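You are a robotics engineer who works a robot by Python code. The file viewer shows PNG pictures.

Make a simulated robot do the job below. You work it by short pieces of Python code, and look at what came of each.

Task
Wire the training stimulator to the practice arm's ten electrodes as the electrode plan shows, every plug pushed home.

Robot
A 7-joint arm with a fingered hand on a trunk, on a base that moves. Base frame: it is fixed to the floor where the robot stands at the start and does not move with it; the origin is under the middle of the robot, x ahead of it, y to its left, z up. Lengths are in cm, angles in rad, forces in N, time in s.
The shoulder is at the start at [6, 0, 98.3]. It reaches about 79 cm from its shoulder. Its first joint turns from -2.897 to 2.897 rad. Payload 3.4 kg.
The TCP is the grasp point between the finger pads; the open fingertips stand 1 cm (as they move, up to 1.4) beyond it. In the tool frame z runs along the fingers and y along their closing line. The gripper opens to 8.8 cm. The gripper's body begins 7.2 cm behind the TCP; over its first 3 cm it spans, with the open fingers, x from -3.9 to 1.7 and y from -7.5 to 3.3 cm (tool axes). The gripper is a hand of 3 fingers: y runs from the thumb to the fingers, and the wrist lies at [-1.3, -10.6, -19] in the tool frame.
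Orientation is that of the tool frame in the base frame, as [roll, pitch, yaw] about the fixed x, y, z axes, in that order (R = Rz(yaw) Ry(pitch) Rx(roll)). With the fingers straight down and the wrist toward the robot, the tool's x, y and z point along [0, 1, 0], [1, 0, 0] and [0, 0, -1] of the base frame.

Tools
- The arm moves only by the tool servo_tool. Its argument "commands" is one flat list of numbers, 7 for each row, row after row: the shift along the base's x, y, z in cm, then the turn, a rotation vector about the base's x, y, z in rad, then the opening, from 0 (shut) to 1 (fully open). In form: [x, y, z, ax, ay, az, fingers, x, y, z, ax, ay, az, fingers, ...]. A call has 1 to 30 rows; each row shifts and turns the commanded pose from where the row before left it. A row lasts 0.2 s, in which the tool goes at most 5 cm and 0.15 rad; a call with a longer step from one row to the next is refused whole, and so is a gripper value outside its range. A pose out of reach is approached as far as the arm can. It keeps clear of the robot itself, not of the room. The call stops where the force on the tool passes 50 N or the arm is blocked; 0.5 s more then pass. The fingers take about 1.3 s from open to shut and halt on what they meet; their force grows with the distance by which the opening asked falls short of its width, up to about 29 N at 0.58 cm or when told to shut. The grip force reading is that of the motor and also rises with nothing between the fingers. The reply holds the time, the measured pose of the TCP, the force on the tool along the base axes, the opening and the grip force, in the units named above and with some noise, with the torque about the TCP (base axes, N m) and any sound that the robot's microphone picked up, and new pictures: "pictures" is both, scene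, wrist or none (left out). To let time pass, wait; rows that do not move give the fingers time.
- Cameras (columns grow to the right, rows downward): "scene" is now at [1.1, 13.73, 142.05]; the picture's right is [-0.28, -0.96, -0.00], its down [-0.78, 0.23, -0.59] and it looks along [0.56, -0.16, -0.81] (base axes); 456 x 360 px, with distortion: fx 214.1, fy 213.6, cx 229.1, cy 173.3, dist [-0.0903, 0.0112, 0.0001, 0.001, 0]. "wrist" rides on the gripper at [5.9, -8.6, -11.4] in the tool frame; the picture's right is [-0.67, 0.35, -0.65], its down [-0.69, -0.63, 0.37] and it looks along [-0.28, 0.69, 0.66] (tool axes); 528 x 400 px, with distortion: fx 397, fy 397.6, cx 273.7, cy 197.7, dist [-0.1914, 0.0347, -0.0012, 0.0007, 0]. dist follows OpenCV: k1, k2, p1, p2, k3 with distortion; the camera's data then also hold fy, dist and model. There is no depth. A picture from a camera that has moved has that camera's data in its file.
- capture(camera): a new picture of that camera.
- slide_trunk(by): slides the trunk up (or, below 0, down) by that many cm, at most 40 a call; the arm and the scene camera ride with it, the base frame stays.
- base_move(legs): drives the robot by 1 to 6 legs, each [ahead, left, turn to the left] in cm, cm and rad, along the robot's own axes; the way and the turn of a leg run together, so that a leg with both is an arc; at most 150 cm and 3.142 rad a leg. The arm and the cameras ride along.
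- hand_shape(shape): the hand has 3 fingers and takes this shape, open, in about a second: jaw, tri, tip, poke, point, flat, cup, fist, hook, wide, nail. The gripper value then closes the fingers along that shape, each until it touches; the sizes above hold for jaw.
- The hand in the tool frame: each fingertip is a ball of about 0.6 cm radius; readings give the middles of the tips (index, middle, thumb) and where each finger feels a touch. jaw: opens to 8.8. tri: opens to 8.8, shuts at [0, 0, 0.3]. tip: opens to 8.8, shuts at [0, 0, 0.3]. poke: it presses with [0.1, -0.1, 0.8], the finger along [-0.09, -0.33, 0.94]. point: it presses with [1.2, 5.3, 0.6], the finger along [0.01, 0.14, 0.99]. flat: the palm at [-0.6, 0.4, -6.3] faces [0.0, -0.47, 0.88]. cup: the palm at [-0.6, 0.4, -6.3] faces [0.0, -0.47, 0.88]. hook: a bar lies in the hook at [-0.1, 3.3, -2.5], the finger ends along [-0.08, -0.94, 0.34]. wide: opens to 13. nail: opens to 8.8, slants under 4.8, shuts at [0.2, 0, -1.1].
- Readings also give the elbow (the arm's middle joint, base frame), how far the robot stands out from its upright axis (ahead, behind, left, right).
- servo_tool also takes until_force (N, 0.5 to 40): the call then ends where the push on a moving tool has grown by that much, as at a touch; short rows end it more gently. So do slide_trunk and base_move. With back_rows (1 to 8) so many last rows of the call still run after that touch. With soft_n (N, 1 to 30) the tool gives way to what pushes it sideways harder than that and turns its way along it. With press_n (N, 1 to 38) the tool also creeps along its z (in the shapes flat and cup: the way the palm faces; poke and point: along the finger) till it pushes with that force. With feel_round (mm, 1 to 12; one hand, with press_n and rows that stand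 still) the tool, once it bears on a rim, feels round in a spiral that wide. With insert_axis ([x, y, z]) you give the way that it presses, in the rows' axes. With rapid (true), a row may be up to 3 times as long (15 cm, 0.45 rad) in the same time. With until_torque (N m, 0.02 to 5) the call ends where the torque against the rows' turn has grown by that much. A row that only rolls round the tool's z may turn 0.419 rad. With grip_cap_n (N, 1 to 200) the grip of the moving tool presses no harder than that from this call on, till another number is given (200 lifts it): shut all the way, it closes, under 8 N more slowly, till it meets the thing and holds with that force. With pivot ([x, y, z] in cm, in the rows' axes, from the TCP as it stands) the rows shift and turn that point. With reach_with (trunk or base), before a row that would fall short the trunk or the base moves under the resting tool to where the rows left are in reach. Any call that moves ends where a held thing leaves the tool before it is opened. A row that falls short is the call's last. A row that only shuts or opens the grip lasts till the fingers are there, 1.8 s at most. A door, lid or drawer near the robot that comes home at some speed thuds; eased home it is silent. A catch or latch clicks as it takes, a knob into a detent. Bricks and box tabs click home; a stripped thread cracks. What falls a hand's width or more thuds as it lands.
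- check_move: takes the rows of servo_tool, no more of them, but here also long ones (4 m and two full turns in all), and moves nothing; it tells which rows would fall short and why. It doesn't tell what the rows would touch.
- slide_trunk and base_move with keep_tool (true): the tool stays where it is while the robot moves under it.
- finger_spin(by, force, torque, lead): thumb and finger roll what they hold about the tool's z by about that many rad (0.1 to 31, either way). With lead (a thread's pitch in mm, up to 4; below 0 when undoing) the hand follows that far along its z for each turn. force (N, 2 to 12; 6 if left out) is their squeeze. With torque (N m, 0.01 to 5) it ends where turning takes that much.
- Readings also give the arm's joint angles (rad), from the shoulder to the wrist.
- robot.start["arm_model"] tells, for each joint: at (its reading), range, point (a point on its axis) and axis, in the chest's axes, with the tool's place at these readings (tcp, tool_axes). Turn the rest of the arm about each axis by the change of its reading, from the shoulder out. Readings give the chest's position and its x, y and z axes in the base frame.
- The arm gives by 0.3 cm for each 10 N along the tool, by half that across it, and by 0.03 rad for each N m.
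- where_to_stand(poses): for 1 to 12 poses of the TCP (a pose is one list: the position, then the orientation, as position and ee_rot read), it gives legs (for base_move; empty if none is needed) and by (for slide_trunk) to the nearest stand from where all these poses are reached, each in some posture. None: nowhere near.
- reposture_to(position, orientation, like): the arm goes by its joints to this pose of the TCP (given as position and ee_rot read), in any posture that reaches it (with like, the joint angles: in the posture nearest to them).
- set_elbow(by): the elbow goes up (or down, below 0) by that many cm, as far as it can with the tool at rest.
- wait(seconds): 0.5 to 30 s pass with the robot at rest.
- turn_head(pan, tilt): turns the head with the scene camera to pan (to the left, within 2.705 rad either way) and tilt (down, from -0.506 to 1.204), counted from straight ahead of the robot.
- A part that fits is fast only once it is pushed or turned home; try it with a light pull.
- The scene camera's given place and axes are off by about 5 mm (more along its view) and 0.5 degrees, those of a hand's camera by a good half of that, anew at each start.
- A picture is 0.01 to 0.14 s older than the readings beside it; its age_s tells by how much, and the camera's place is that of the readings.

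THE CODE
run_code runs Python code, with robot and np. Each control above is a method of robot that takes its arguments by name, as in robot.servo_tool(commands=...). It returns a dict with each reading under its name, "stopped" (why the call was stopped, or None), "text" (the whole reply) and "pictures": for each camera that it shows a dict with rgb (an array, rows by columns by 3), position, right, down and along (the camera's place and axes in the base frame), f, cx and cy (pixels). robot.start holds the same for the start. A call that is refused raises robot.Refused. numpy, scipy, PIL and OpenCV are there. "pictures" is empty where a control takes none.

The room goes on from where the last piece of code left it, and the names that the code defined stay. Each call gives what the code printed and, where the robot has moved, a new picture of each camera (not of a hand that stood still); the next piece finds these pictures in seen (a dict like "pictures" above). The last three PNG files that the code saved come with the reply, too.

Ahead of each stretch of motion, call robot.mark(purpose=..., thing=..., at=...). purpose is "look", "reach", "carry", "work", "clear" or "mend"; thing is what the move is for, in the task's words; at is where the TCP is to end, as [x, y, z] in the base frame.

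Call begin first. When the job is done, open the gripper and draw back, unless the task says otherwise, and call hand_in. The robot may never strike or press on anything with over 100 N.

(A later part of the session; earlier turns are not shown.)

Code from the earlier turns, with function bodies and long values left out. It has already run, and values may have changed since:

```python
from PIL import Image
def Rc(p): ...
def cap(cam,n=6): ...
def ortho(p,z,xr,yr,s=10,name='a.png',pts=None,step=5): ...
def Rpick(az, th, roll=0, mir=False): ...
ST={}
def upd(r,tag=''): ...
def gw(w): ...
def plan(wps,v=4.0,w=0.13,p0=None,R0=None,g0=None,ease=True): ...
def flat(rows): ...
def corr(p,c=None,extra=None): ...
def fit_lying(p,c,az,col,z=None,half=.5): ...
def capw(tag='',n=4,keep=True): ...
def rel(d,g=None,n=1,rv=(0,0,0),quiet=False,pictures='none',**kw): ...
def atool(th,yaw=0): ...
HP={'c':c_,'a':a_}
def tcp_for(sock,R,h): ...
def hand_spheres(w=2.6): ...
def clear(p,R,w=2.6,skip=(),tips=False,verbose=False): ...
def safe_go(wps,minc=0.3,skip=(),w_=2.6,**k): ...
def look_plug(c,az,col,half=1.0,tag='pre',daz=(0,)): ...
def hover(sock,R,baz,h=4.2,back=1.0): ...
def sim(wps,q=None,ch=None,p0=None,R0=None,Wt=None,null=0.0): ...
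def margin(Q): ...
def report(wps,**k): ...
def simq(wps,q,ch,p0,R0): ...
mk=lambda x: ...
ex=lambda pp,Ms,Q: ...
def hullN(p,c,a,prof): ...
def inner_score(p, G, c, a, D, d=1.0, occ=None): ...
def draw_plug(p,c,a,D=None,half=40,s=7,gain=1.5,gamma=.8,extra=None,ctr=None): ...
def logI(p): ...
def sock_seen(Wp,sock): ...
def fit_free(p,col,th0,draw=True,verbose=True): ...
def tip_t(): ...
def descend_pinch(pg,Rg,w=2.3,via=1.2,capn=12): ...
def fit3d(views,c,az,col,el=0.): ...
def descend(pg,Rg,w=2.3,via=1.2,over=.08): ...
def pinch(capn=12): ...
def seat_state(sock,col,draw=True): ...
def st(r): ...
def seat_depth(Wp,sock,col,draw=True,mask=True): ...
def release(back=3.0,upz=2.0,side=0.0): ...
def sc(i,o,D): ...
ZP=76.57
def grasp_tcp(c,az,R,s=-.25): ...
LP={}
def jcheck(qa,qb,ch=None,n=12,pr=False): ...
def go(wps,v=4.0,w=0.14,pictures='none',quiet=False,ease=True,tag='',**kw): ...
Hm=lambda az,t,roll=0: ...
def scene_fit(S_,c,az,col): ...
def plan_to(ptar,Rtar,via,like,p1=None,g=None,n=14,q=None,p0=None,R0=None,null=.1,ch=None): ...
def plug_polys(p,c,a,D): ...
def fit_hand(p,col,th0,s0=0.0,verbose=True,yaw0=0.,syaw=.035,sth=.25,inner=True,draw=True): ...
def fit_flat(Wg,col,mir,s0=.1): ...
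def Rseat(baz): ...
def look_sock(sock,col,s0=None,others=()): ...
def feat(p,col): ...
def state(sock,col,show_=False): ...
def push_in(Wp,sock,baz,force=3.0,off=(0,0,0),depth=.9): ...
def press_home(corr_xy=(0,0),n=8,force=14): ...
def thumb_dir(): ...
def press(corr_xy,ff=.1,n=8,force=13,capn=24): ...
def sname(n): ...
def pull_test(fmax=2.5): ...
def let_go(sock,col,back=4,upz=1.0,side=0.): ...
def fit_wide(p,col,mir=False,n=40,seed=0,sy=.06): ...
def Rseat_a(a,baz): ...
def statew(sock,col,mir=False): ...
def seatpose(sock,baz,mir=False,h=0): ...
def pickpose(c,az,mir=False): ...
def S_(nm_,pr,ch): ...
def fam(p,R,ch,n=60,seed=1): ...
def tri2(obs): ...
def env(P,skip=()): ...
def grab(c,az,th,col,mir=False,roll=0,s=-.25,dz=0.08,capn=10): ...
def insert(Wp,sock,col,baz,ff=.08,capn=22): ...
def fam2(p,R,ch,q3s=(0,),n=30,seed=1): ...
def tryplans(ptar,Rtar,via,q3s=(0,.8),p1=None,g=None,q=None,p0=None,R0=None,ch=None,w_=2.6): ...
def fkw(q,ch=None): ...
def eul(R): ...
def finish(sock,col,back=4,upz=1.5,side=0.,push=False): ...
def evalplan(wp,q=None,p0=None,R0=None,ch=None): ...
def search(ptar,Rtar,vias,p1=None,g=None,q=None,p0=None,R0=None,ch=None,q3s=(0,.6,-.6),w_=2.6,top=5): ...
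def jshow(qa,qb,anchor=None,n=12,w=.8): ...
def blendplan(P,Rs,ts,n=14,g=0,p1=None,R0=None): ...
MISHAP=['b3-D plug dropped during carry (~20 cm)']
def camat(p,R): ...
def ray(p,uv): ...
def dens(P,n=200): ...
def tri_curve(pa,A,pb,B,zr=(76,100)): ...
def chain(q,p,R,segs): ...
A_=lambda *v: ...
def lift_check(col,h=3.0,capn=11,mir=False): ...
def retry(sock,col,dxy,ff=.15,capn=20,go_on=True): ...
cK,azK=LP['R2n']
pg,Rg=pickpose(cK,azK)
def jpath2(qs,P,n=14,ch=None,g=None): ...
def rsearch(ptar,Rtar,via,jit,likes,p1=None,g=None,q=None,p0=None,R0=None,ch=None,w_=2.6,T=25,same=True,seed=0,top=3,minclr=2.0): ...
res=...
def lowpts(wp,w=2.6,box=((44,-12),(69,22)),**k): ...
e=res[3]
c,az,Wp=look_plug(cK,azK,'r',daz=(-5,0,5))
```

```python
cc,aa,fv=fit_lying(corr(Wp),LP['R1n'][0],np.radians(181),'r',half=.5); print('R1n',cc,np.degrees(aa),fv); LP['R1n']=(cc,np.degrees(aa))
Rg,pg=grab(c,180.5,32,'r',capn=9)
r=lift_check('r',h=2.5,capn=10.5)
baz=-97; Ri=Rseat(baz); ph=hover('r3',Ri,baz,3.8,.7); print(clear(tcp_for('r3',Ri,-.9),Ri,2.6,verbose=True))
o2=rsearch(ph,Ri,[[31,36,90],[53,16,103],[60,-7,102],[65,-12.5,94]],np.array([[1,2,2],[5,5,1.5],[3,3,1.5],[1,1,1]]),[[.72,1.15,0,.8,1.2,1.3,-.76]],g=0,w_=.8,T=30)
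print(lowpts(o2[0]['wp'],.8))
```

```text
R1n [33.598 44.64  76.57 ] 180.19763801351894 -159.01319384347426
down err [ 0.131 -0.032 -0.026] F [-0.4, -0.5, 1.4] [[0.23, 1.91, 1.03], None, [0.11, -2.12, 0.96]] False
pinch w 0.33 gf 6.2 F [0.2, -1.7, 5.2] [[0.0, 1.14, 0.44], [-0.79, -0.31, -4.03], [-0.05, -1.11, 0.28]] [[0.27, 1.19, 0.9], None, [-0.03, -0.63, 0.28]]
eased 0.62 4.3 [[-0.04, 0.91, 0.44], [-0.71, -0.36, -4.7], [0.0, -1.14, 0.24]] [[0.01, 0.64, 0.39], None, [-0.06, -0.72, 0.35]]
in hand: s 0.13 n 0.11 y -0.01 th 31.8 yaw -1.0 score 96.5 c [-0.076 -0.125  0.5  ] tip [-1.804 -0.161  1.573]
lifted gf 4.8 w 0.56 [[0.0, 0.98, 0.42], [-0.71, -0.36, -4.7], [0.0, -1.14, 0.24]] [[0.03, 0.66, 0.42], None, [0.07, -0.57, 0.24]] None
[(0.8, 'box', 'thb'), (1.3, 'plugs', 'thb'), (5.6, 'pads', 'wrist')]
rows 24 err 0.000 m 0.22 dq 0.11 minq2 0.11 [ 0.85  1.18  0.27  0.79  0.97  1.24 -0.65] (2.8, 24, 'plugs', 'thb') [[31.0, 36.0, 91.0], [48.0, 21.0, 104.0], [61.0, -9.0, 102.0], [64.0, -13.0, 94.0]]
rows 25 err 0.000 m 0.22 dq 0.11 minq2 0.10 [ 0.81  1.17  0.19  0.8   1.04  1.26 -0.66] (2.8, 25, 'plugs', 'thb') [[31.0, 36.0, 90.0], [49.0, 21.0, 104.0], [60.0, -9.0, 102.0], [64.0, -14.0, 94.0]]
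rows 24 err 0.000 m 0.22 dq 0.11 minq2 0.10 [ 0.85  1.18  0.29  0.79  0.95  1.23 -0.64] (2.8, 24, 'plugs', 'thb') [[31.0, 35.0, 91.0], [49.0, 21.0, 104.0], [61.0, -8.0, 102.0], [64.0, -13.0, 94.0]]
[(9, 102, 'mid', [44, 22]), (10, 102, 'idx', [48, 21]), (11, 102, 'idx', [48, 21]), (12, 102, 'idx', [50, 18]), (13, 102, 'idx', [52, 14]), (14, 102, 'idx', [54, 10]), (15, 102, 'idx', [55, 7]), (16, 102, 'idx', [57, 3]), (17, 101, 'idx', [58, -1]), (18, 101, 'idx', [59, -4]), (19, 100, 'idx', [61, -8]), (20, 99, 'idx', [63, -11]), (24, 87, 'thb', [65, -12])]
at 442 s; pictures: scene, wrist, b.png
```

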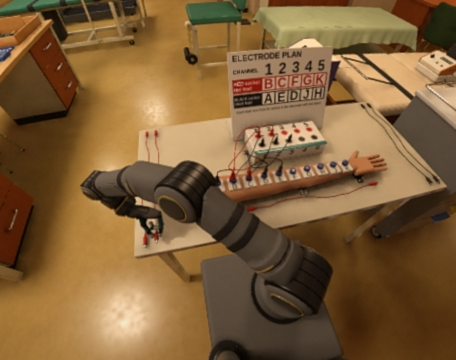

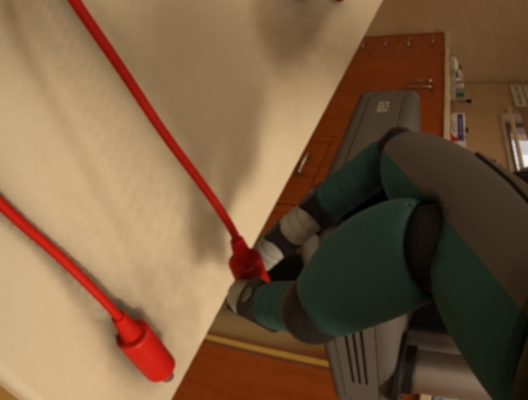

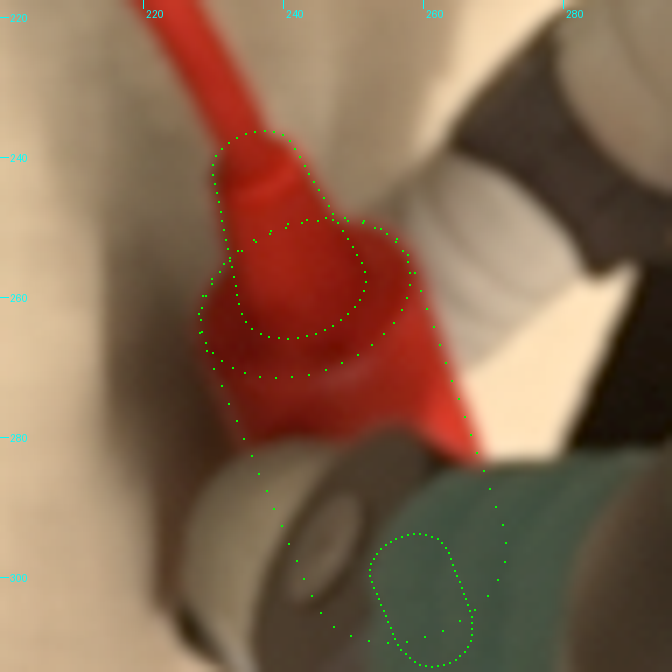

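```python
for capn in (14,):
    r=upd(robot.servo_tool(commands=flat([[0,0,0,0,0,0,0]]*2),pictures='none',grip_cap_n=capn)); print(capn,r['t'],'gf',r['grasp_force'],'w',r['grip_width'],r['fingertips'],r.get('touch'))
print(r['text'])
```

```text
14 442.5 gf 6.4 w 0.55 [[0.07, 1.02, 0.34], [-0.67, -0.27, -4.79], [0.0, -1.14, 0.24]] [[0.08, 0.57, 0.45], None, [0.01, -0.61, 0.36]]
t: 442.5
position: [33.97, 40.45, 79.73]
ee_rot: [3.14, 0.561, 0.011]
wrist_force: [-0.6, 0.0, 0.4]
mean force: [0.19, 0.11, -0.17]
torque: [0.01, 0.02, 0.02]
grip_width: 0.55
grasp_force: 6.4
shape: tip
fingertips: [[0.07, 1.02, 0.34], [-0.67, -0.27, -4.79], [0.0, -1.14, 0.24]]
touch: [[0.08, 0.57, 0.45], -, [0.01, -0.61, 0.36]]
joint angles: [-0.794, 1.009, 0.239, 1.133, -0.176, 1.85, 2.407]
elbow: [28.25, 26.9, 109.77]
joints allow a turn about the tool's z of: [0.349, -4.887]
trunk travel left (down, up): [-45.9, 13.1]
robot x, y, heading: [5.73, 8.93, 0.003]
stands out: [42.5, 27.6, 47.9, 27.5]
chest position: [5.93, 9.46, 98.78]
chest axes: [[1.0, 0.0016, 0.0003], [-0.0016, 1.0, -0.0013], [-0.0003, 0.0013, 1.0]]
head pan, tilt: [-0.201, 0.941]
at 443 s; pictures: scene, wrist
```

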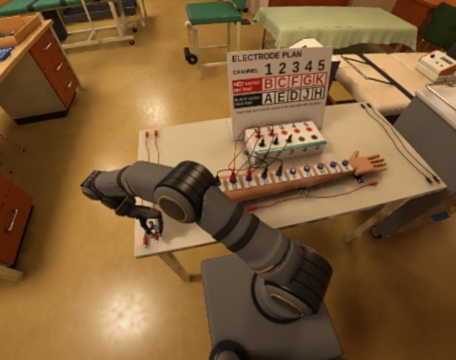

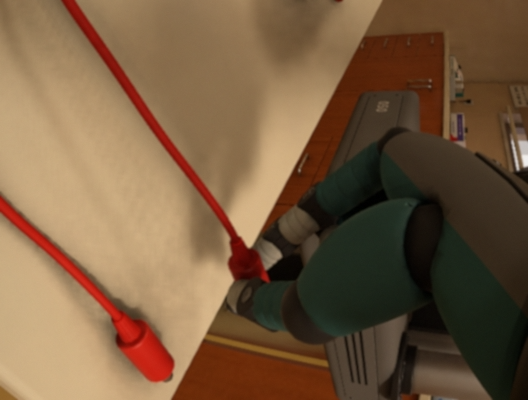

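```python
r=upd(robot.servo_tool(commands=flat([[0,0,0,0,0,0,0]]*2),pictures='none',grip_cap_n=19)); print(r['t'],'gf',r['grasp_force'],'w',r['grip_width'],r['fingertips'],r.get('touch'))
Wg=capw('grip',4,keep=False); c_,a_,im=fit_wide(Wg,'r'); im.save('a.png'); print(c_,a_)
```

```text
443.1 gf 8.7 w 0.68 [[0.0, 0.95, 0.34], [-0.72, -0.22, -4.9], [0.0, -1.14, 0.24]] [[0.01, 0.68, 0.4], None, [0.03, -0.69, 0.21]]
s 0.18 n 0.08 y -0.01 th 32.3 yaw 1.2 score 94.4
s 0.18 n 0.08 y -0.01 th 32.4 yaw 1.2 score 94.4
s 0.20 n 0.09 y -0.00 th 32.4 yaw 1.1 score 94.3
s 0.21 n 0.07 y -0.02 th 31.6 yaw -0.1 score 94.3
s 0.29 n 0.11 y 0.02 th 17.6 yaw -15.4 score 82.5
[-0.113 -0.103  0.455] [-0.845  0.021  0.535]
at 443 s; pictures: scene, wrist, a.png
```

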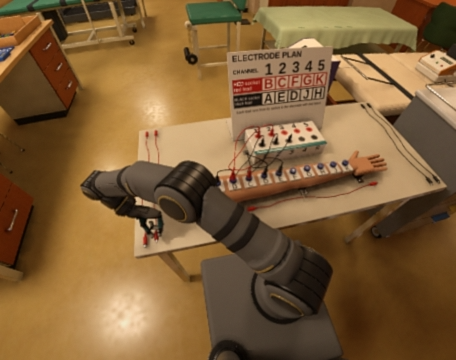

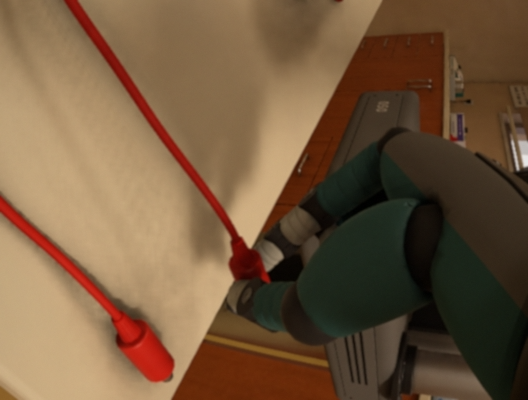

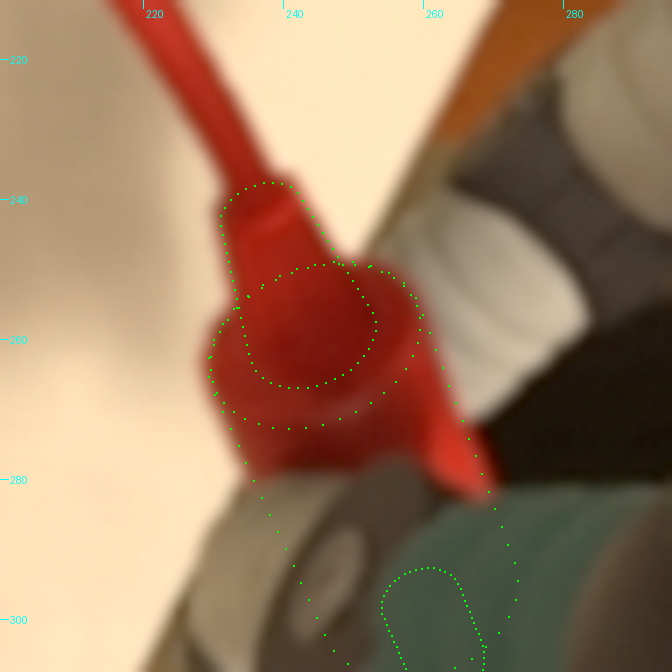

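```python
robot.mark(purpose='carry',thing='red lead to the red socket of channel 3',at=list(ph))
r=safe_go(o2[0]['wp'],w_=.8,v=3.6,w=.125); print(r['fingertips'],r.get('touch'))
Wp=look_sock('r3','r',others=('r4',))
S25=cap('scene',8); ortho(corr(S25),ZP,(25,95),(-30,55),11,'b.png',step=5)
```

```text
24 every row is in reach
clearance [(2.8, 24, 'plugs', 'thb'), (3.6, 23, 'plugs', 'thb'), (6.0, 22, 'plugs', 'thb')]
t 449.0 rows 26 stop None p [65.71, -12.37, 88.67] err [-0.08 -0.13 -0.  ] [ 0.     0.002 -0.002] F [-1.0, -0.7, -1.0] w 0.56 gf 8.0 q [ 0.86  1.18  0.3   0.79  0.94  1.23 -0.63] 
[[-0.06, 1.0, 0.44], [-0.72, -0.22, -4.9], [0.06, -1.02, 0.18]] [[0.0, 0.72, 0.4], None, [0.11, -0.61, 0.3]]
in hand: s 0.10 n 0.10 y -0.04 th 27.6 yaw -1.9 score 126.1 c [-0.042 -0.051  0.446] tip [-1.844 -0.12   1.388]
r3 [-0.016 -0.019  0.   ]
r4 [-0.024 -0.007  0.   ]
axis [-0.027 -0.071 -0.997]
at 449 s; pictures: scene, wrist, a.png, b.png
```

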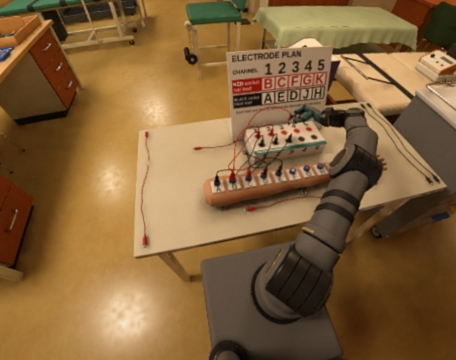

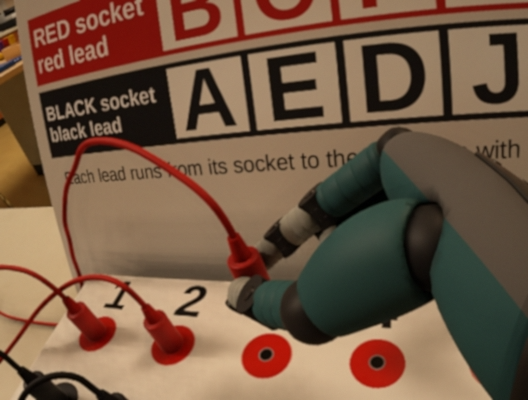

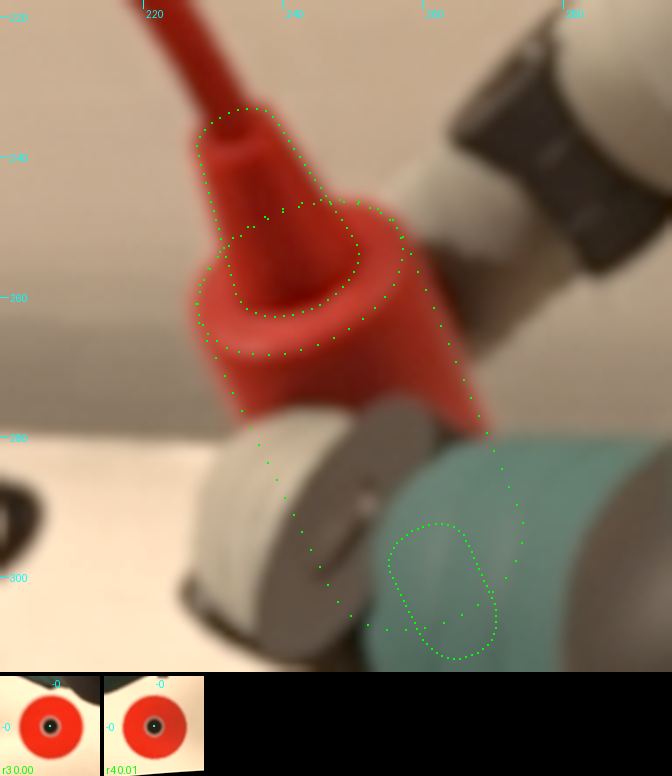

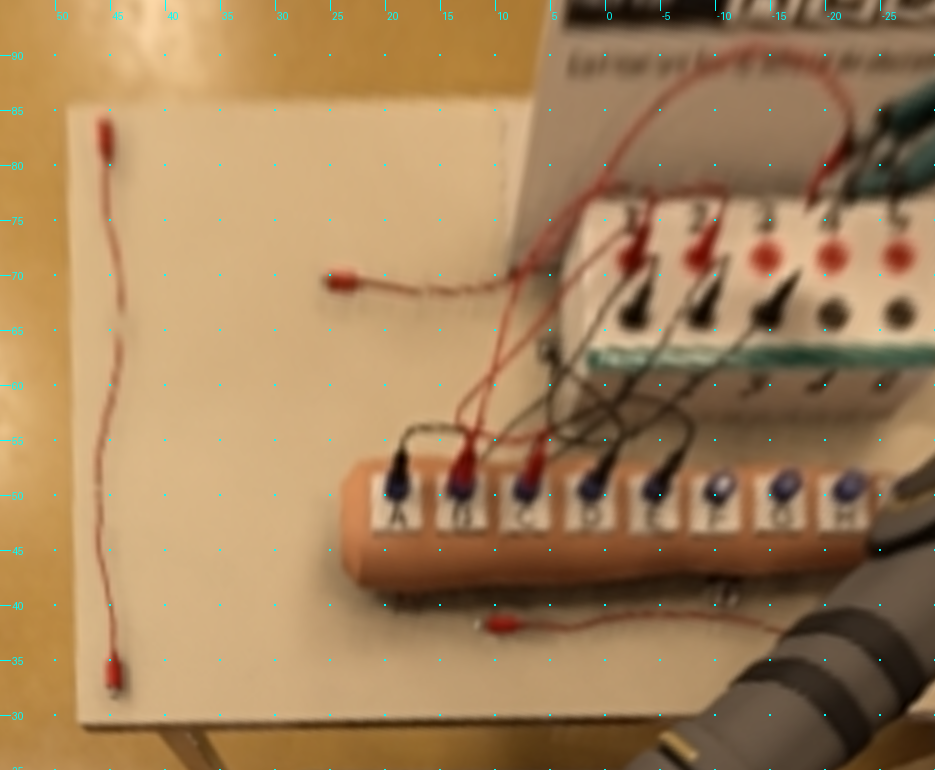

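```python
ok,s=insert(Wp,'r3','r',baz,ff=.1,capn=22); print(ok)
```

```text
touch: stopped in row 10: 
  pin [-0.12 -0.01 -0.19] rear [-0.2   0.05] s 0.09 th 26 yaw -0 dTCP [-0.08  0.08 -0.21] F [1.1, 0.2, -0.6] gf 15.0 thumb x -0.01 
corr [ 0.11 -0.02]
press: no stop snap
  pin [-0.09 -0.1  -0.83] rear [0.01 0.04] s -0.03 th 24 yaw -3 dTCP [-0.03  0.02 -1.05] F [3.7, -1.5, 8.3] gf 22.1 thumb x 0.15 snap
True
at 455 s; pictures: scene, wrist, a.png
```

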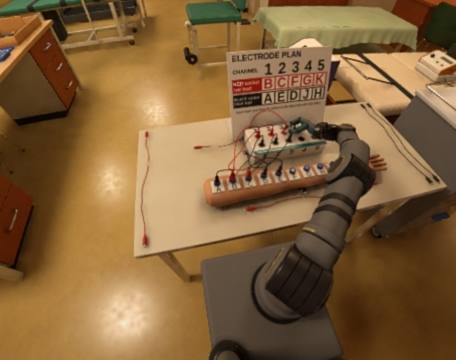

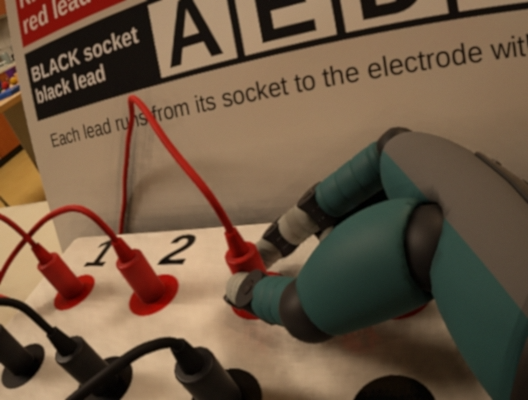

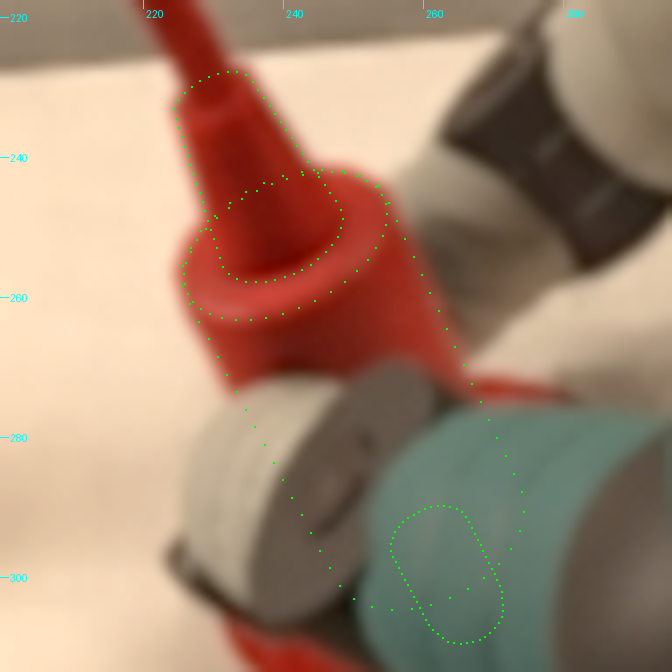

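```python
report([(ST['p']-ST['R'][:,2]*3.5+[0,0,2],None,None)])
W=finish('r3','r',back=3.5,upz=2.0)
S25=cap('scene',8); ortho(corr(S25),ZP,(45,90),(-15,40),18,'b.png',step=5)
c,az,f=scene_fit(S25,[69.4,24],85,'r'); print(c,np.degrees(az),f)
```

```text
end [ 0.87  1.37  0.31  0.52  0.95  1.35 -0.57] err 0.000 margin [1.99 0.69 2.24 0.48 1.89 0.66 2.33] dq 0.11 elbow [ 30. -10. 101.] minel 101
pull [-1.0, 2.1, 0.8] dTCP [ 0.01  0.18 -0.7 ] 
r3 gap 0.02 score 54.3
CHECK
[69.861 23.973 76.57 ] 79.13650855925815 -11.255290567701245
at 458 s; pictures: scene, wrist, b.png
```

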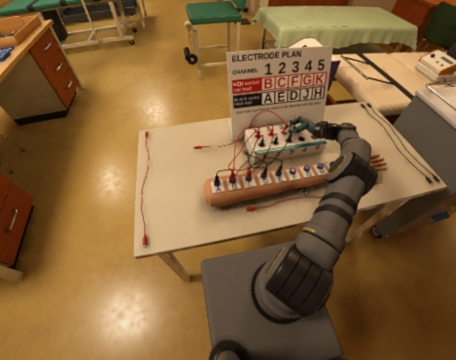

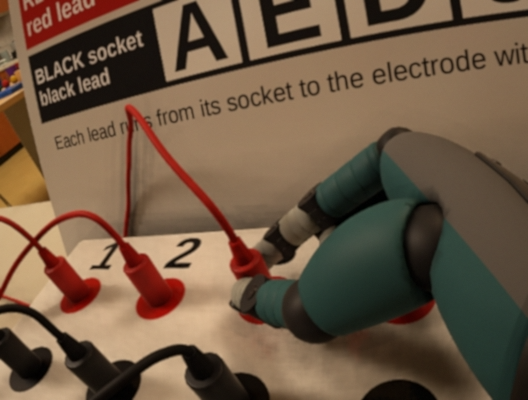

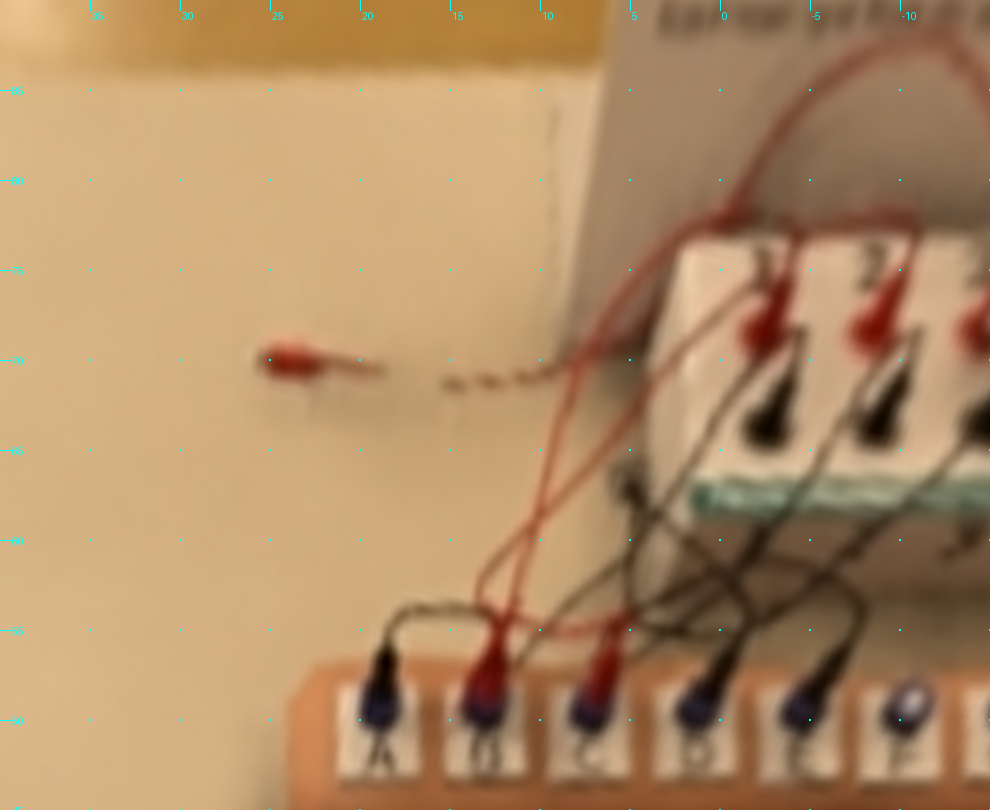

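```python
r=upd(robot.servo_tool(commands=flat([[0,0,.2,0,0,0,0],[0,0,0,0,0,0,0],[0,0,0,0,0,0,0]]),pictures='none')); print(r['wrist_force'],r.get('mean force'),ST['p']-HP['face'],r.get('heard'),r['joint angles'],r['chest position'])
Wq=capw('pull',keep=False); g_,im=seat_depth(Wq,'r3','r'); im.save('a.png')
```

```text
[0.5, 0.8, -4.1] [1.23, -0.65, -3.97] [-0.138  0.187 -0.579] None [0.874, 1.286, 0.335, 0.798, 0.977, 1.213, -0.712] [6.03, 9.39, 98.62]
r3 gap 0.02 score 44.8
at 459 s; pictures: scene, wrist, a.png
```

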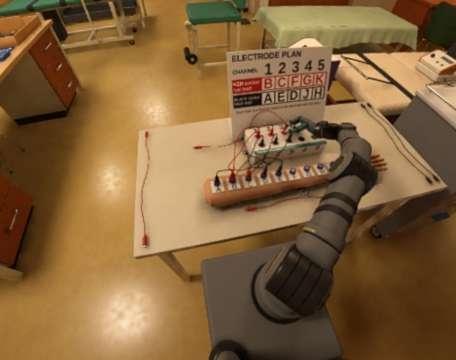

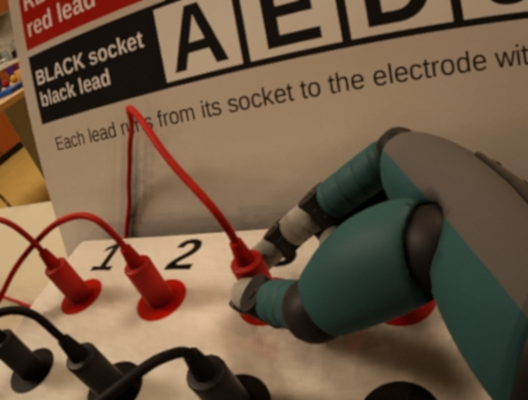

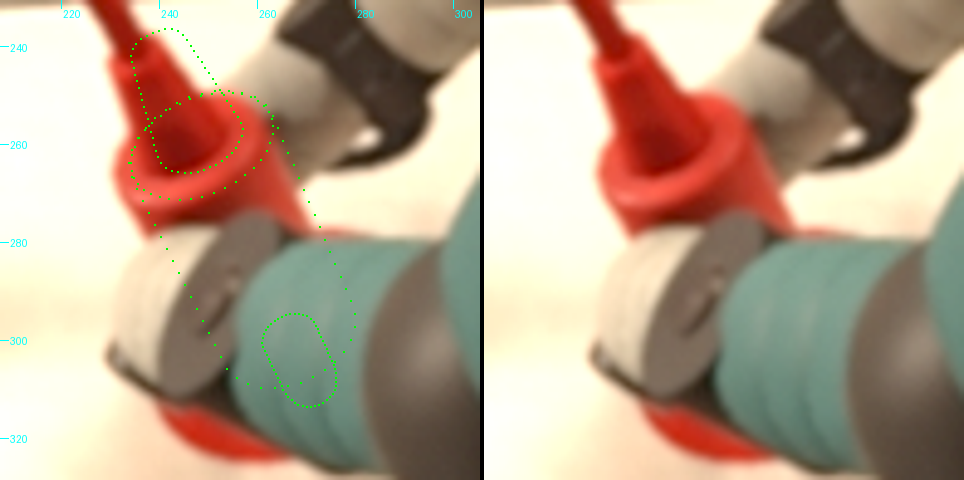

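```python
W=let_go('r3','r',3.2,2.0)
cK=c; azK=82; Rg=Hm(azK,35); pg=grasp_tcp(cK,azK,Rg); print(clear(pg,Rg,2.3,verbose=True),(pg+Rg@[-1.3,-10.6,-19]).round(1),fam(pg,Rg,ST['ch']))
HPmir=dict(c=np.array([.2,-.2,.5]),a=atool(np.radians(144),0))
for b in (-120,-135,-150): p_,R_=seatpose('F',b,True,h=-.9); print(b,clear(p_,R_,2.6,verbose=True),fam(p_,R_,ST['ch']))
```

```text
released [65.16, -14.27, 87.68] [0.1, 0.4, 0.6] None None
r3 gap 0.04 score 35.7
[(1.7, 'table', 'idx'), (6.6, 'board', 'palm'), (6.9, 'plugs', 'wrist')] [57.7 13.1 91.8] [[-0.08, 0.89, 0.0, 1.52, 1.79, 0.33, -1.23], [-0.08, 0.89, 0.0, 1.52, -1.36, -0.33, 1.91], [0.37, 1.01, 0.63, 1.52, -2.81, 0.0, 2.96], [0.37, 1.01, 0.63, 1.51, 0.36, -0.0, -0.22]]
-120 [(0.8, 'pads', 'thb'), (2.5, 'parm', 'idx'), (3.4, 'plugs', 'idx')] [[0.76, 0.83, -0.01, 1.36, 0.54, 1.91, 2.47], [0.8, 0.83, 0.05, 1.36, -2.63, -1.9, -0.65]]
-135 [(0.8, 'pads', 'idx'), (2.4, 'parm', 'idx'), (2.9, 'plugs', 'idx')] [[0.83, 0.71, -0.01, 1.57, 0.68, 1.75, 2.55], [0.87, 0.71, 0.05, 1.57, -2.49, -1.74, -0.58]]
-150 [(0.9, 'pads', 'thb'), (2.4, 'parm', 'idx'), (2.4, 'plugs', 'idx')] [[0.9, 0.59, -0.0, 1.78, 0.82, 1.58, 2.6], [0.93, 0.59, 0.04, 1.78, -2.34, -1.57, -0.54]]
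at 462 s; pictures: scene, wrist, a.png
```

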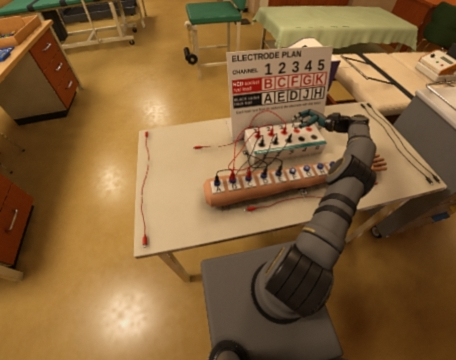

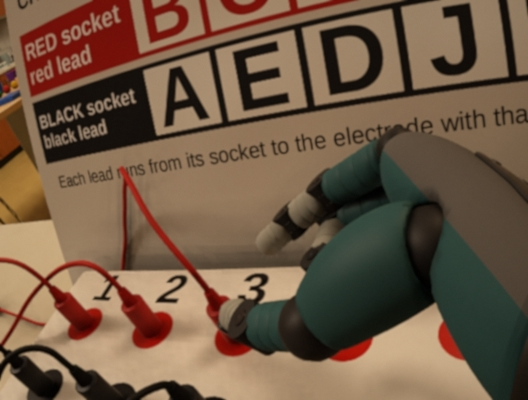

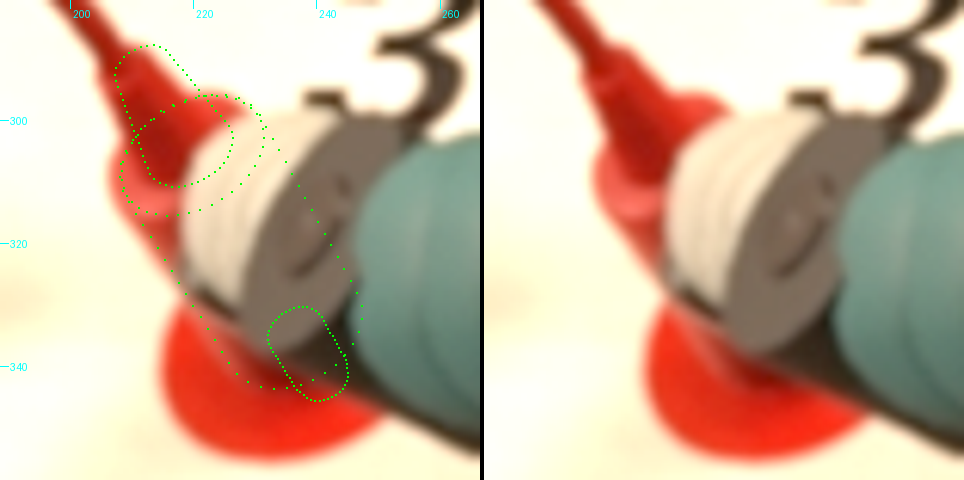

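```python
o=rsearch(pg+[0,0,5],Rg,[[61,-9,102],[62,12,103],[68,22,91]],np.array([[2,3,1],[3,3,1],[1,1,1]]),[[-.08,.8,0,1.5,1.79,.33,-1.23],[.37,.9,.63,1.5,.36,0,-.22]],p1=ST['p']+[-1,-1,4],g=gw(2.3),T=15,same=False)
e=o[0]; print(lowpts(e['wp']))
qg=sim([(pg,Rg,0),(pg+[0,0,3],Rg,0)],q=e['q'],p0=pg+[0,0,5],R0=Rg)[0][-1]; print(qg)
ph,Ri=seatpose('F',-145,True,h=2.2); ph=ph+[-1.2,-.4,0]
o2=rsearch(ph,Ri,[[67,20,95],[56,7,107],[44,-5,99]],np.array([[2,2,2],[4,4,1.5],[1.5,2,1]]),[[.88,.6,0,1.7,.8,1.6,2.6],[.9,.6,0,1.7,-2.4,-1.6,-.55]],g=0,q=qg,p0=pg+[0,0,3],R0=Rg,w_=.8,T=25,same=False,top=4)
```

```text
rows 18 err 0.000 m 0.53 dq 0.08 minq2 0.45 [ 0.21  0.8   0.39  1.54  1.08  0.15 -0.71] (3.5, 1, 'plugs', 'thb') [[60.0, -7.0, 102.0], [62.0, 14.0, 103.0], [69.0, 22.0, 91.0]]
rows 18 err 0.000 m 0.52 dq 0.08 minq2 0.46 [ 0.2   0.8   0.38  1.54  1.1   0.15 -0.73] (3.5, 1, 'plugs', 'thb') [[60.0, -7.0, 102.0], [62.0, 14.0, 103.0], [69.0, 22.0, 91.0]]
rows 18 err 0.000 m 0.52 dq 0.08 minq2 0.49 [ 0.21  0.8   0.39  1.54  1.08  0.15 -0.71] (3.5, 1, 'plugs', 'thb') [[60.0, -8.0, 102.0], [62.0, 15.0, 103.0], [69.0, 22.0, 92.0]]
[(4, 98, 'thb', [59, -11]), (5, 101, 'thb', [58, -8]), (6, 101, 'thb', [58, -4]), (7, 101, 'thb', [58, -1]), (8, 101, 'thb', [59, 3]), (9, 101, 'thb', [59, 7]), (10, 101, 'thb', [59, 11]), (11, 101, 'thb', [60, 15]), (12, 99, 'thb', [62, 18]), (13, 96, 'thb', [64, 20]), (14, 93, 'thb', [66, 21]), (15, 91, 'thb', [66, 22]), (16, 88, 'thb', [67, 22]), (17, 85, 'thb', [66, 22]), (18, 84, 'thb', [66, 21])]
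[ 0.272  0.876  0.478  1.536  1.12   0.093 -0.83 ]
rows 32 err 0.000 m 0.31 dq 0.08 minq2 0.11 [0.91 0.55 0.   1.73 0.75 1.7  2.61] (3.5, 30, 'plugs', 'idx') [[68.0, 22.0, 93.0], [55.0, 4.0, 108.0], [45.0, -3.0, 98.0]]
rows 32 err 0.000 m 0.31 dq 0.08 minq2 0.17 [ 0.9   0.55 -0.01  1.73  0.76  1.7   2.61] (3.4, 30, 'plugs', 'idx') [[68.0, 22.0, 93.0], [55.0, 4.0, 108.0], [45.0, -3.0, 98.0]]
rows 32 err 0.000 m 0.30 dq 0.08 minq2 0.12 [ 0.88  0.55 -0.03  1.73  0.77  1.71  2.6 ] (3.5, 30, 'plugs', 'idx') [[68.0, 22.0, 93.0], [56.0, 3.0, 108.0], [45.0, -3.0, 98.0]]
rows 32 err 0.000 m 0.30 dq 0.08 minq2 0.15 [ 0.88  0.55 -0.03  1.73  0.77  1.71  2.6 ] (3.5, 31, 'plugs', 'idx') [[68.0, 22.0, 93.0], [56.0, 5.0, 108.0], [45.0, -3.0, 98.0]]
at 462 s; pictures: none, as the robot has not moved
```

```python
o3=rsearch(ph,Ri,[[67,20,95],[56,7,107],[44,-5,99]],np.array([[2,2,2],[4,4,1.5],[1.5,2,1]]),[[.9,.6,0,1.7,-2.4,-1.6,-.55]],g=0,q=qg,p0=pg+[0,0,3],R0=Rg,w_=.8,T=25,same=True,top=3)
```

```text
rows 30 err 0.000 m 0.31 dq 0.11 minq2 0.09 [ 1.03  0.55  0.16  1.73 -2.44 -1.66 -0.48] (3.8, 30, 'plugs', 'idx') [[67.0, 21.0, 94.0], [60.0, 3.0, 107.0], [43.0, -5.0, 99.0]]
rows 30 err 0.000 m 0.31 dq 0.11 minq2 0.15 [ 1.13  0.56  0.28  1.73 -2.49 -1.63 -0.45] (3.8, 30, 'plugs', 'idx') [[68.0, 21.0, 94.0], [60.0, 3.0, 107.0], [43.0, -5.0, 99.0]]
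rows 28 err 0.000 m 0.28 dq 0.11 minq2 0.15 [ 1.13  0.56  0.27  1.73 -2.48 -1.63 -0.45] (3.8, 28, 'plugs', 'idx') [[67.0, 20.0, 94.0], [60.0, 3.0, 107.0], [43.0, -5.0, 99.0]]
at 462 s; pictures: none, as the robot has not moved
```

```python
robot.mark(purpose='reach',thing='free plug of the red lead of channel 3',at=list(pg))
r=safe_go(e['wp'],grip_cap_n=9)
c,az,Wp=look_plug(cK,82,'r',daz=(-8,0,8),half=.6)
Image.fromarray(Wp['rgb']).save('b.png')
```

```text
18 every row is in reach
clearance [(3.5, 1, 'plugs', 'thb'), (5.9, 2, 'plugs', 'thb'), (6.7, 18, 'table', 'idx')]
t 465.9 rows 18 stop None p [69.92, 23.73, 82.07] err [0.08 0.24 0.13] [ 0.001 -0.006  0.006] F [0.0, 0.0, -0.2] w 2.32 gf 0.0 q [ 0.21  0.81  0.39  1.53  1.04  0.16 -0.68] 
plug [69.859 23.999 76.57 ] az 87.4 score 65.9
at 466 s; pictures: scene, wrist, a.png, b.png
```

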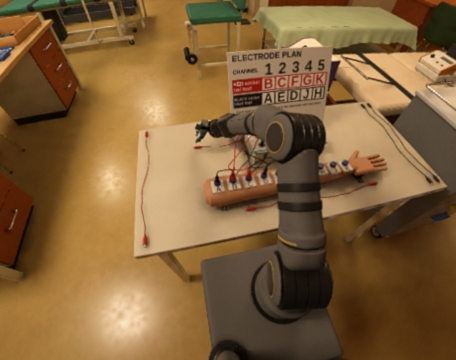

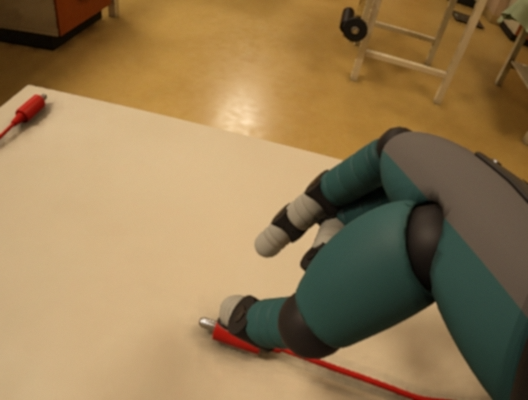

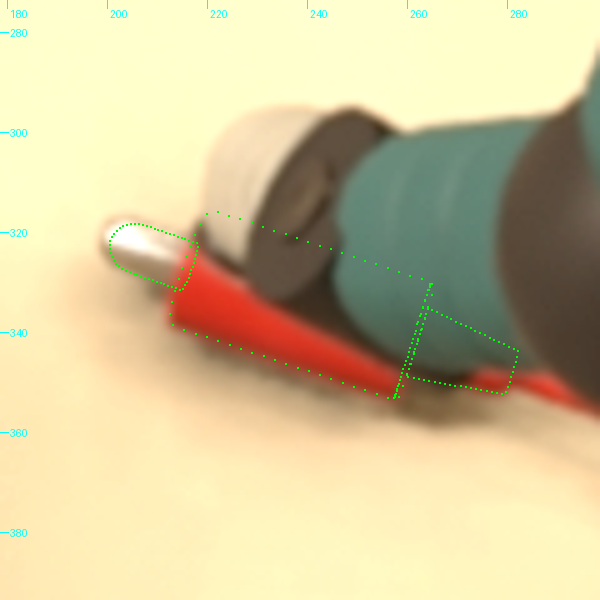

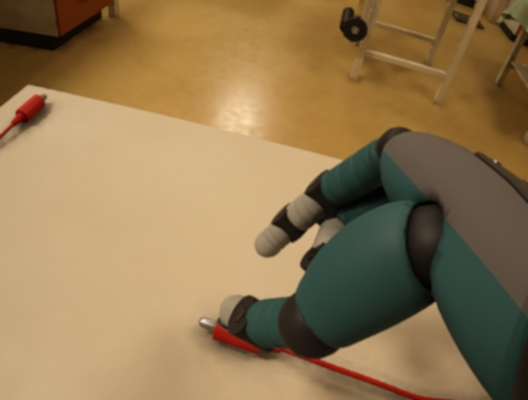

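```python
def grab(c,az,th,col,mir=False,roll=0,s=-.2,dz=0.1,capn=9):
    Rg=Rpick(az,th,roll,mir); pg=grasp_tcp(c,az,Rg,s)+[0,0,dz]
    r=descend(pg,Rg,over=0.0); t=r.get('touch')
    if ST['p'][2]>pg[2]+.45: raise RuntimeError('stopped high')
    up=.14 if (r['wrist_force'][2]>1.5 or r['stopped'] or (t and t[0] and t[2])) else (.08 if t and (t[0] or t[2]) else 0)
    if up: r=rel((0,0,up),n=1,quiet=True)
    r=pinch(capn); t=r.get('touch')
    if (not t) or (not t[0]) or (not t[2]) or t[0][2]>.8 or t[2][2]>.8 or r['wrist_force'][2]>2.5:
        r=upd(robot.servo_tool(commands=flat([[0,0,.17,0,0,0,0],[0,0,0,0,0,0,0]]),pictures='none')); t=r.get('touch'); print('eased',r['grip_width'],r['grasp_force'],r['fingertips'],t)
    Wg=capw('grip',keep=False); c_,a_,im=fit_flat(Wg,col,mir); im.save('b.png')
    mid=(Wg['tips'][0]+Wg['tips'][2])/2; HP.update(c=c_,a=a_,s_=float((c_-mid)@a_))
    d=Wg['tips'][0][1]-Wg['tips'][2][1]
    if not(t and t[0] and t[2] and 1.7<d<2.35): raise RuntimeError('poor grip %s'%d)
    f=np.clip(r['grasp_force']/capn,.45,1); HP['cap']=float(np.round(min(10/f,19) if f<.85 else 10.5,1))
    return Rg,pg
Rg,pg=grab(c,86,35,'r',mir=True)
r=lift_check('r',h=3,capn=HP['cap'])
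baz=-145; Ri=Rseat(baz); ph=tcp_for('F',Ri,2.2)+[-1.2,-.4,0]
o2=rsearch(ph,Ri,[[68,21,94],[55,5,107.5],[44.5,-4,98]],np.array([[1,1,1],[2,2,1],[1,1,1]]),[[.88,.6,0,1.7,.8,1.6,2.6]],g=0,w_=.8,T=12,top=2); print(lowpts(o2[0]['wp'],.8))
```

```text
down err [ 0.082 -0.176 -0.032] F [0.4, 1.0, 2.4] [[-0.45, 1.91, 1.05], None, [-0.4, -1.91, 0.9]] False
pinch w 0.65 gf 8.8 F [-0.6, -0.2, 0.2] [[0.13, 0.78, 0.5], [-0.71, -0.3, -4.5], [0.06, -1.16, 0.19]] [[0.19, 0.52, 0.41], None, [0.05, -0.78, 0.3]]
in hand: s 0.34 n 0.22 y -0.01 th 145.2 yaw -6.8 score 102.4 c [ 0.243 -0.237  0.718] tip [ 1.903 -0.479  1.87 ]
lifted gf 2.4 w 0.0 [[0.12, 0.38, 0.31], [-0.67, -0.29, -4.03], [-0.05, -0.72, 0.21]] None stopped in row 3: the held thing left the tool; the commanded pose is now the measured one
rows 33 err 0.000 m 0.25 dq 0.09 minq2 0.11 [1.02 0.62 0.13 1.67 0.73 1.76 2.71] (3.8, 32, 'plugs', 'idx') [[68.0, 21.0, 94.0], [57.0, 3.0, 107.0], [44.0, -4.0, 98.0]]
rows 33 err 0.000 m 0.24 dq 0.09 minq2 0.15 [0.99 0.62 0.1  1.67 0.74 1.77 2.7 ] (3.8, 32, 'plugs', 'idx') [[68.0, 21.0, 94.0], [57.0, 3.0, 107.0], [44.0, -4.0, 99.0]]
[(0, 80, 'thb', [67, 22]), (1, 81, 'thb', [67, 22]), (2, 83, 'mid', [69, 20]), (3, 84, 'mid', [69, 20]), (4, 86, 'thb', [67, 22]), (5, 87, 'palm', [69, 15]), (6, 88, 'palm', [68, 14]), (7, 89, 'palm', [67, 14]), (8, 89, 'palm', [66, 14]), (9, 90, 'palm', [65, 13]), (10, 91, 'palm', [64, 13]), (11, 92, 'palm', [63, 12]), (12, 94, 'palm', [62, 11]), (13, 95, 'palm', [60, 10]), (14, 96, 'palm', [59, 9]), (15, 98, 'palm', [57, 7]), (16, 99, 'palm', [56, 6]), (17, 100, 'palm', [54, 4]), (18, 101, 'idx', [56, 1]), (19, 101, 'idx', [54, 0]), (20, 101, 'idx', [52, -1]), (21, 101, 'idx', [49, -2]), (22, 101, 'idx', [47, -2]), (23, 100, 'idx', [45, -2]), (24, 100, 'idx',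 [44, -1]), (25, 99, 'idx', [44, -2]), (26, 99, 'idx', [44, -2]), (27, 98, 'thb', [45, -4]), (28, 97, 'thb', [45, -5]), (29, 95, 'thb', [45, -6]), (30, 93, 'thb', [45, -6]), (31, 91, 'thb', [45, -7]), (32, 89, 'thb', [45, -7]), (33, 88, 'thb', [45, -8])]
at 472 s; pictures: scene, wrist, b.png
```

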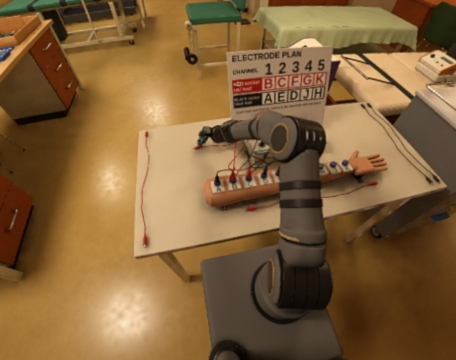

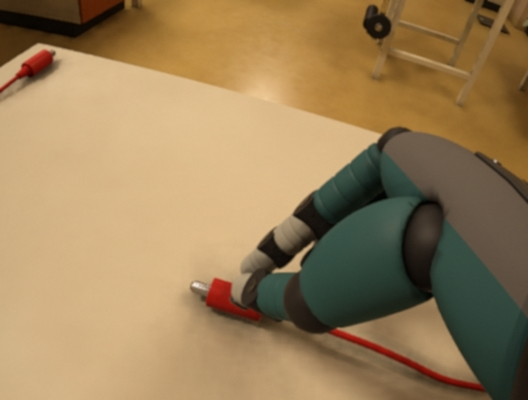

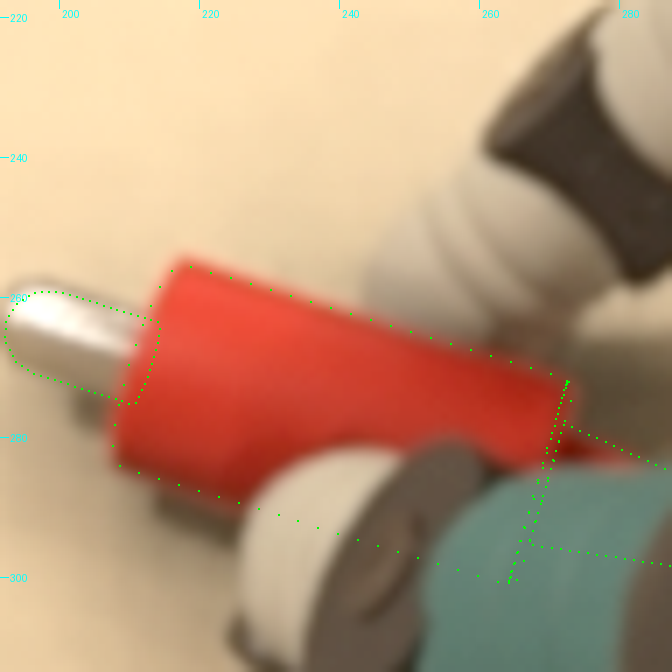

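```python
MISHAP.append('r3-F plug slipped out at lift (1-2 cm), re-gripped')
robot.mark(purpose='mend',thing='free plug of the red lead of channel 3',at=list(pg))
r=rel((0,0,0),g=gw(2.3),n=1); ST['g']=gw(2.3); print(r['fingertips'])
c,az,Wp=look_plug(c,86,'r',daz=(-10,0,10),half=1.0)
S25=cap('scene',8); print(scene_fit(S25,c,az,'r'))
print([(ro,Hm(az,38,ro)[2,1].round(3)) for ro in(-4,4)])
```

```text
t 473.5 stop None p [69.77, 23.49, 78.76] rot [-3.137, -0.606, 1.495] F [0.1, -0.5, -0.3] T [0.02, 0.0, 0.03] w 2.39 gf 0.1 q [0.279, 0.922, 0.471, 1.489, 1.011, 0.159, -0.789]
    {'mean force': [0.32, 0.06, 0.13], "joints allow a turn about the tool's z of": [1.396, -1.396]}
[[0.03, 1.72, 0.27], [-0.69, -0.42, -3.94], [0.02, -1.76, 0.23]]
plug [69.675 24.058 76.57 ] az 92.3 score 86.1
(array([70.239, 24.312, 76.57 ]), np.float64(2.708627507640741), np.float64(-2.618256808017039))
[(-4, np.float64(0.07)), (4, np.float64(-0.07))]
at 474 s; pictures: scene, wrist, a.png
```

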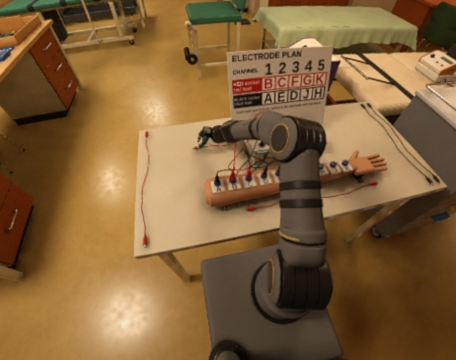

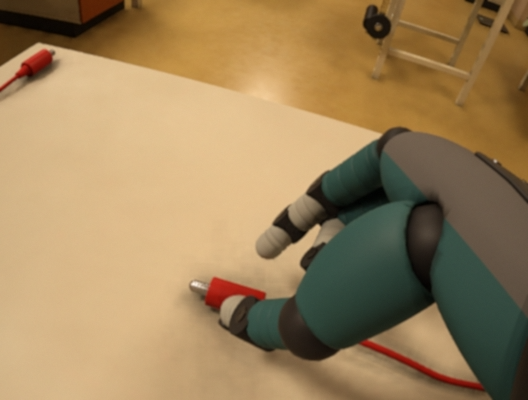

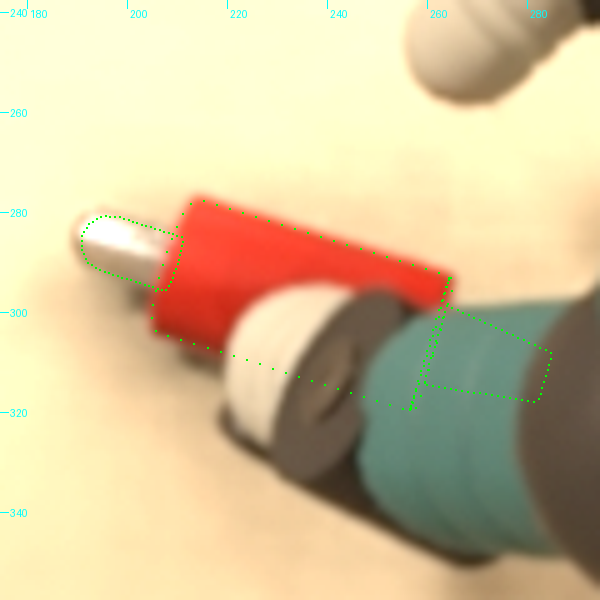

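```python
def grab(c,az,th,col,mir=False,roll=None,s=-.2,dz=0.06,capn=10):
    if roll is None: roll=-3.5 if mir else 3.5
    Rg=Rpick(az,th,roll,mir); pg=grasp_tcp(c,az,Rg,s)+[0,0,dz]
    r=descend(pg,Rg,over=0.0); t=r.get('touch')
    if ST['p'][2]>pg[2]+.45: raise RuntimeError('stopped high')
    F=r['wrist_force'][2]
    if F>2.6: r=rel((0,0,min(.1,F*.022)),n=1,quiet=True)
    r=pinch(capn); t=r.get('touch')
    if (not t) or (not t[0]) or (not t[2]) or t[0][2]>.8 or t[2][2]>.8:
        r=upd(robot.servo_tool(commands=flat([[0,0,.13,0,0,0,0],[0,0,0,0,0,0,0]]),pictures='none')); t=r.get('touch'); print('eased',r['grip_width'],r['grasp_force'],r['fingertips'],t)
    Wg=capw('grip',keep=False); c_,a_,im=fit_flat(Wg,col,mir); im.save('b.png')
    mid=(Wg['tips'][0]+Wg['tips'][2])/2; HP.update(c=c_,a=a_,s_=float((c_-mid)@a_))
    d=Wg['tips'][0][1]-Wg['tips'][2][1]
    if not(t and t[0] and t[2] and 1.7<d<2.35): raise RuntimeError('poor grip %s'%d)
    f=np.clip(r['grasp_force']/capn,.45,1); HP['cap']=float(np.round(min(9/f,19) if f<.85 else capn,1))
    return Rg,pg
Rg,pg=grab(c+[0,.04,0],91,39,'r',mir=True,s=-.1)
```

```text
down err [-0.037 -0.122  0.162] F [1.4, -0.6, 3.3] [None, None, [-0.34, -1.88, 1.09]] True
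pinch w 1.16 gf 4.6 F [-0.1, 0.1, -0.2] [[0.08, 1.07, 0.22], [-0.69, -0.27, -4.54], [-0.05, -0.98, 0.2]] [[0.0, 0.67, 0.34], None, [-0.03, -0.46, 0.25]]
in hand: s 0.11 n 0.23 y 0.01 th 141.2 yaw -4.0 score 86.0 c [-0.048  0.045  0.457] tip [ 1.534 -0.097  1.73 ]
at 478 s; pictures: scene, wrist, b.png
```

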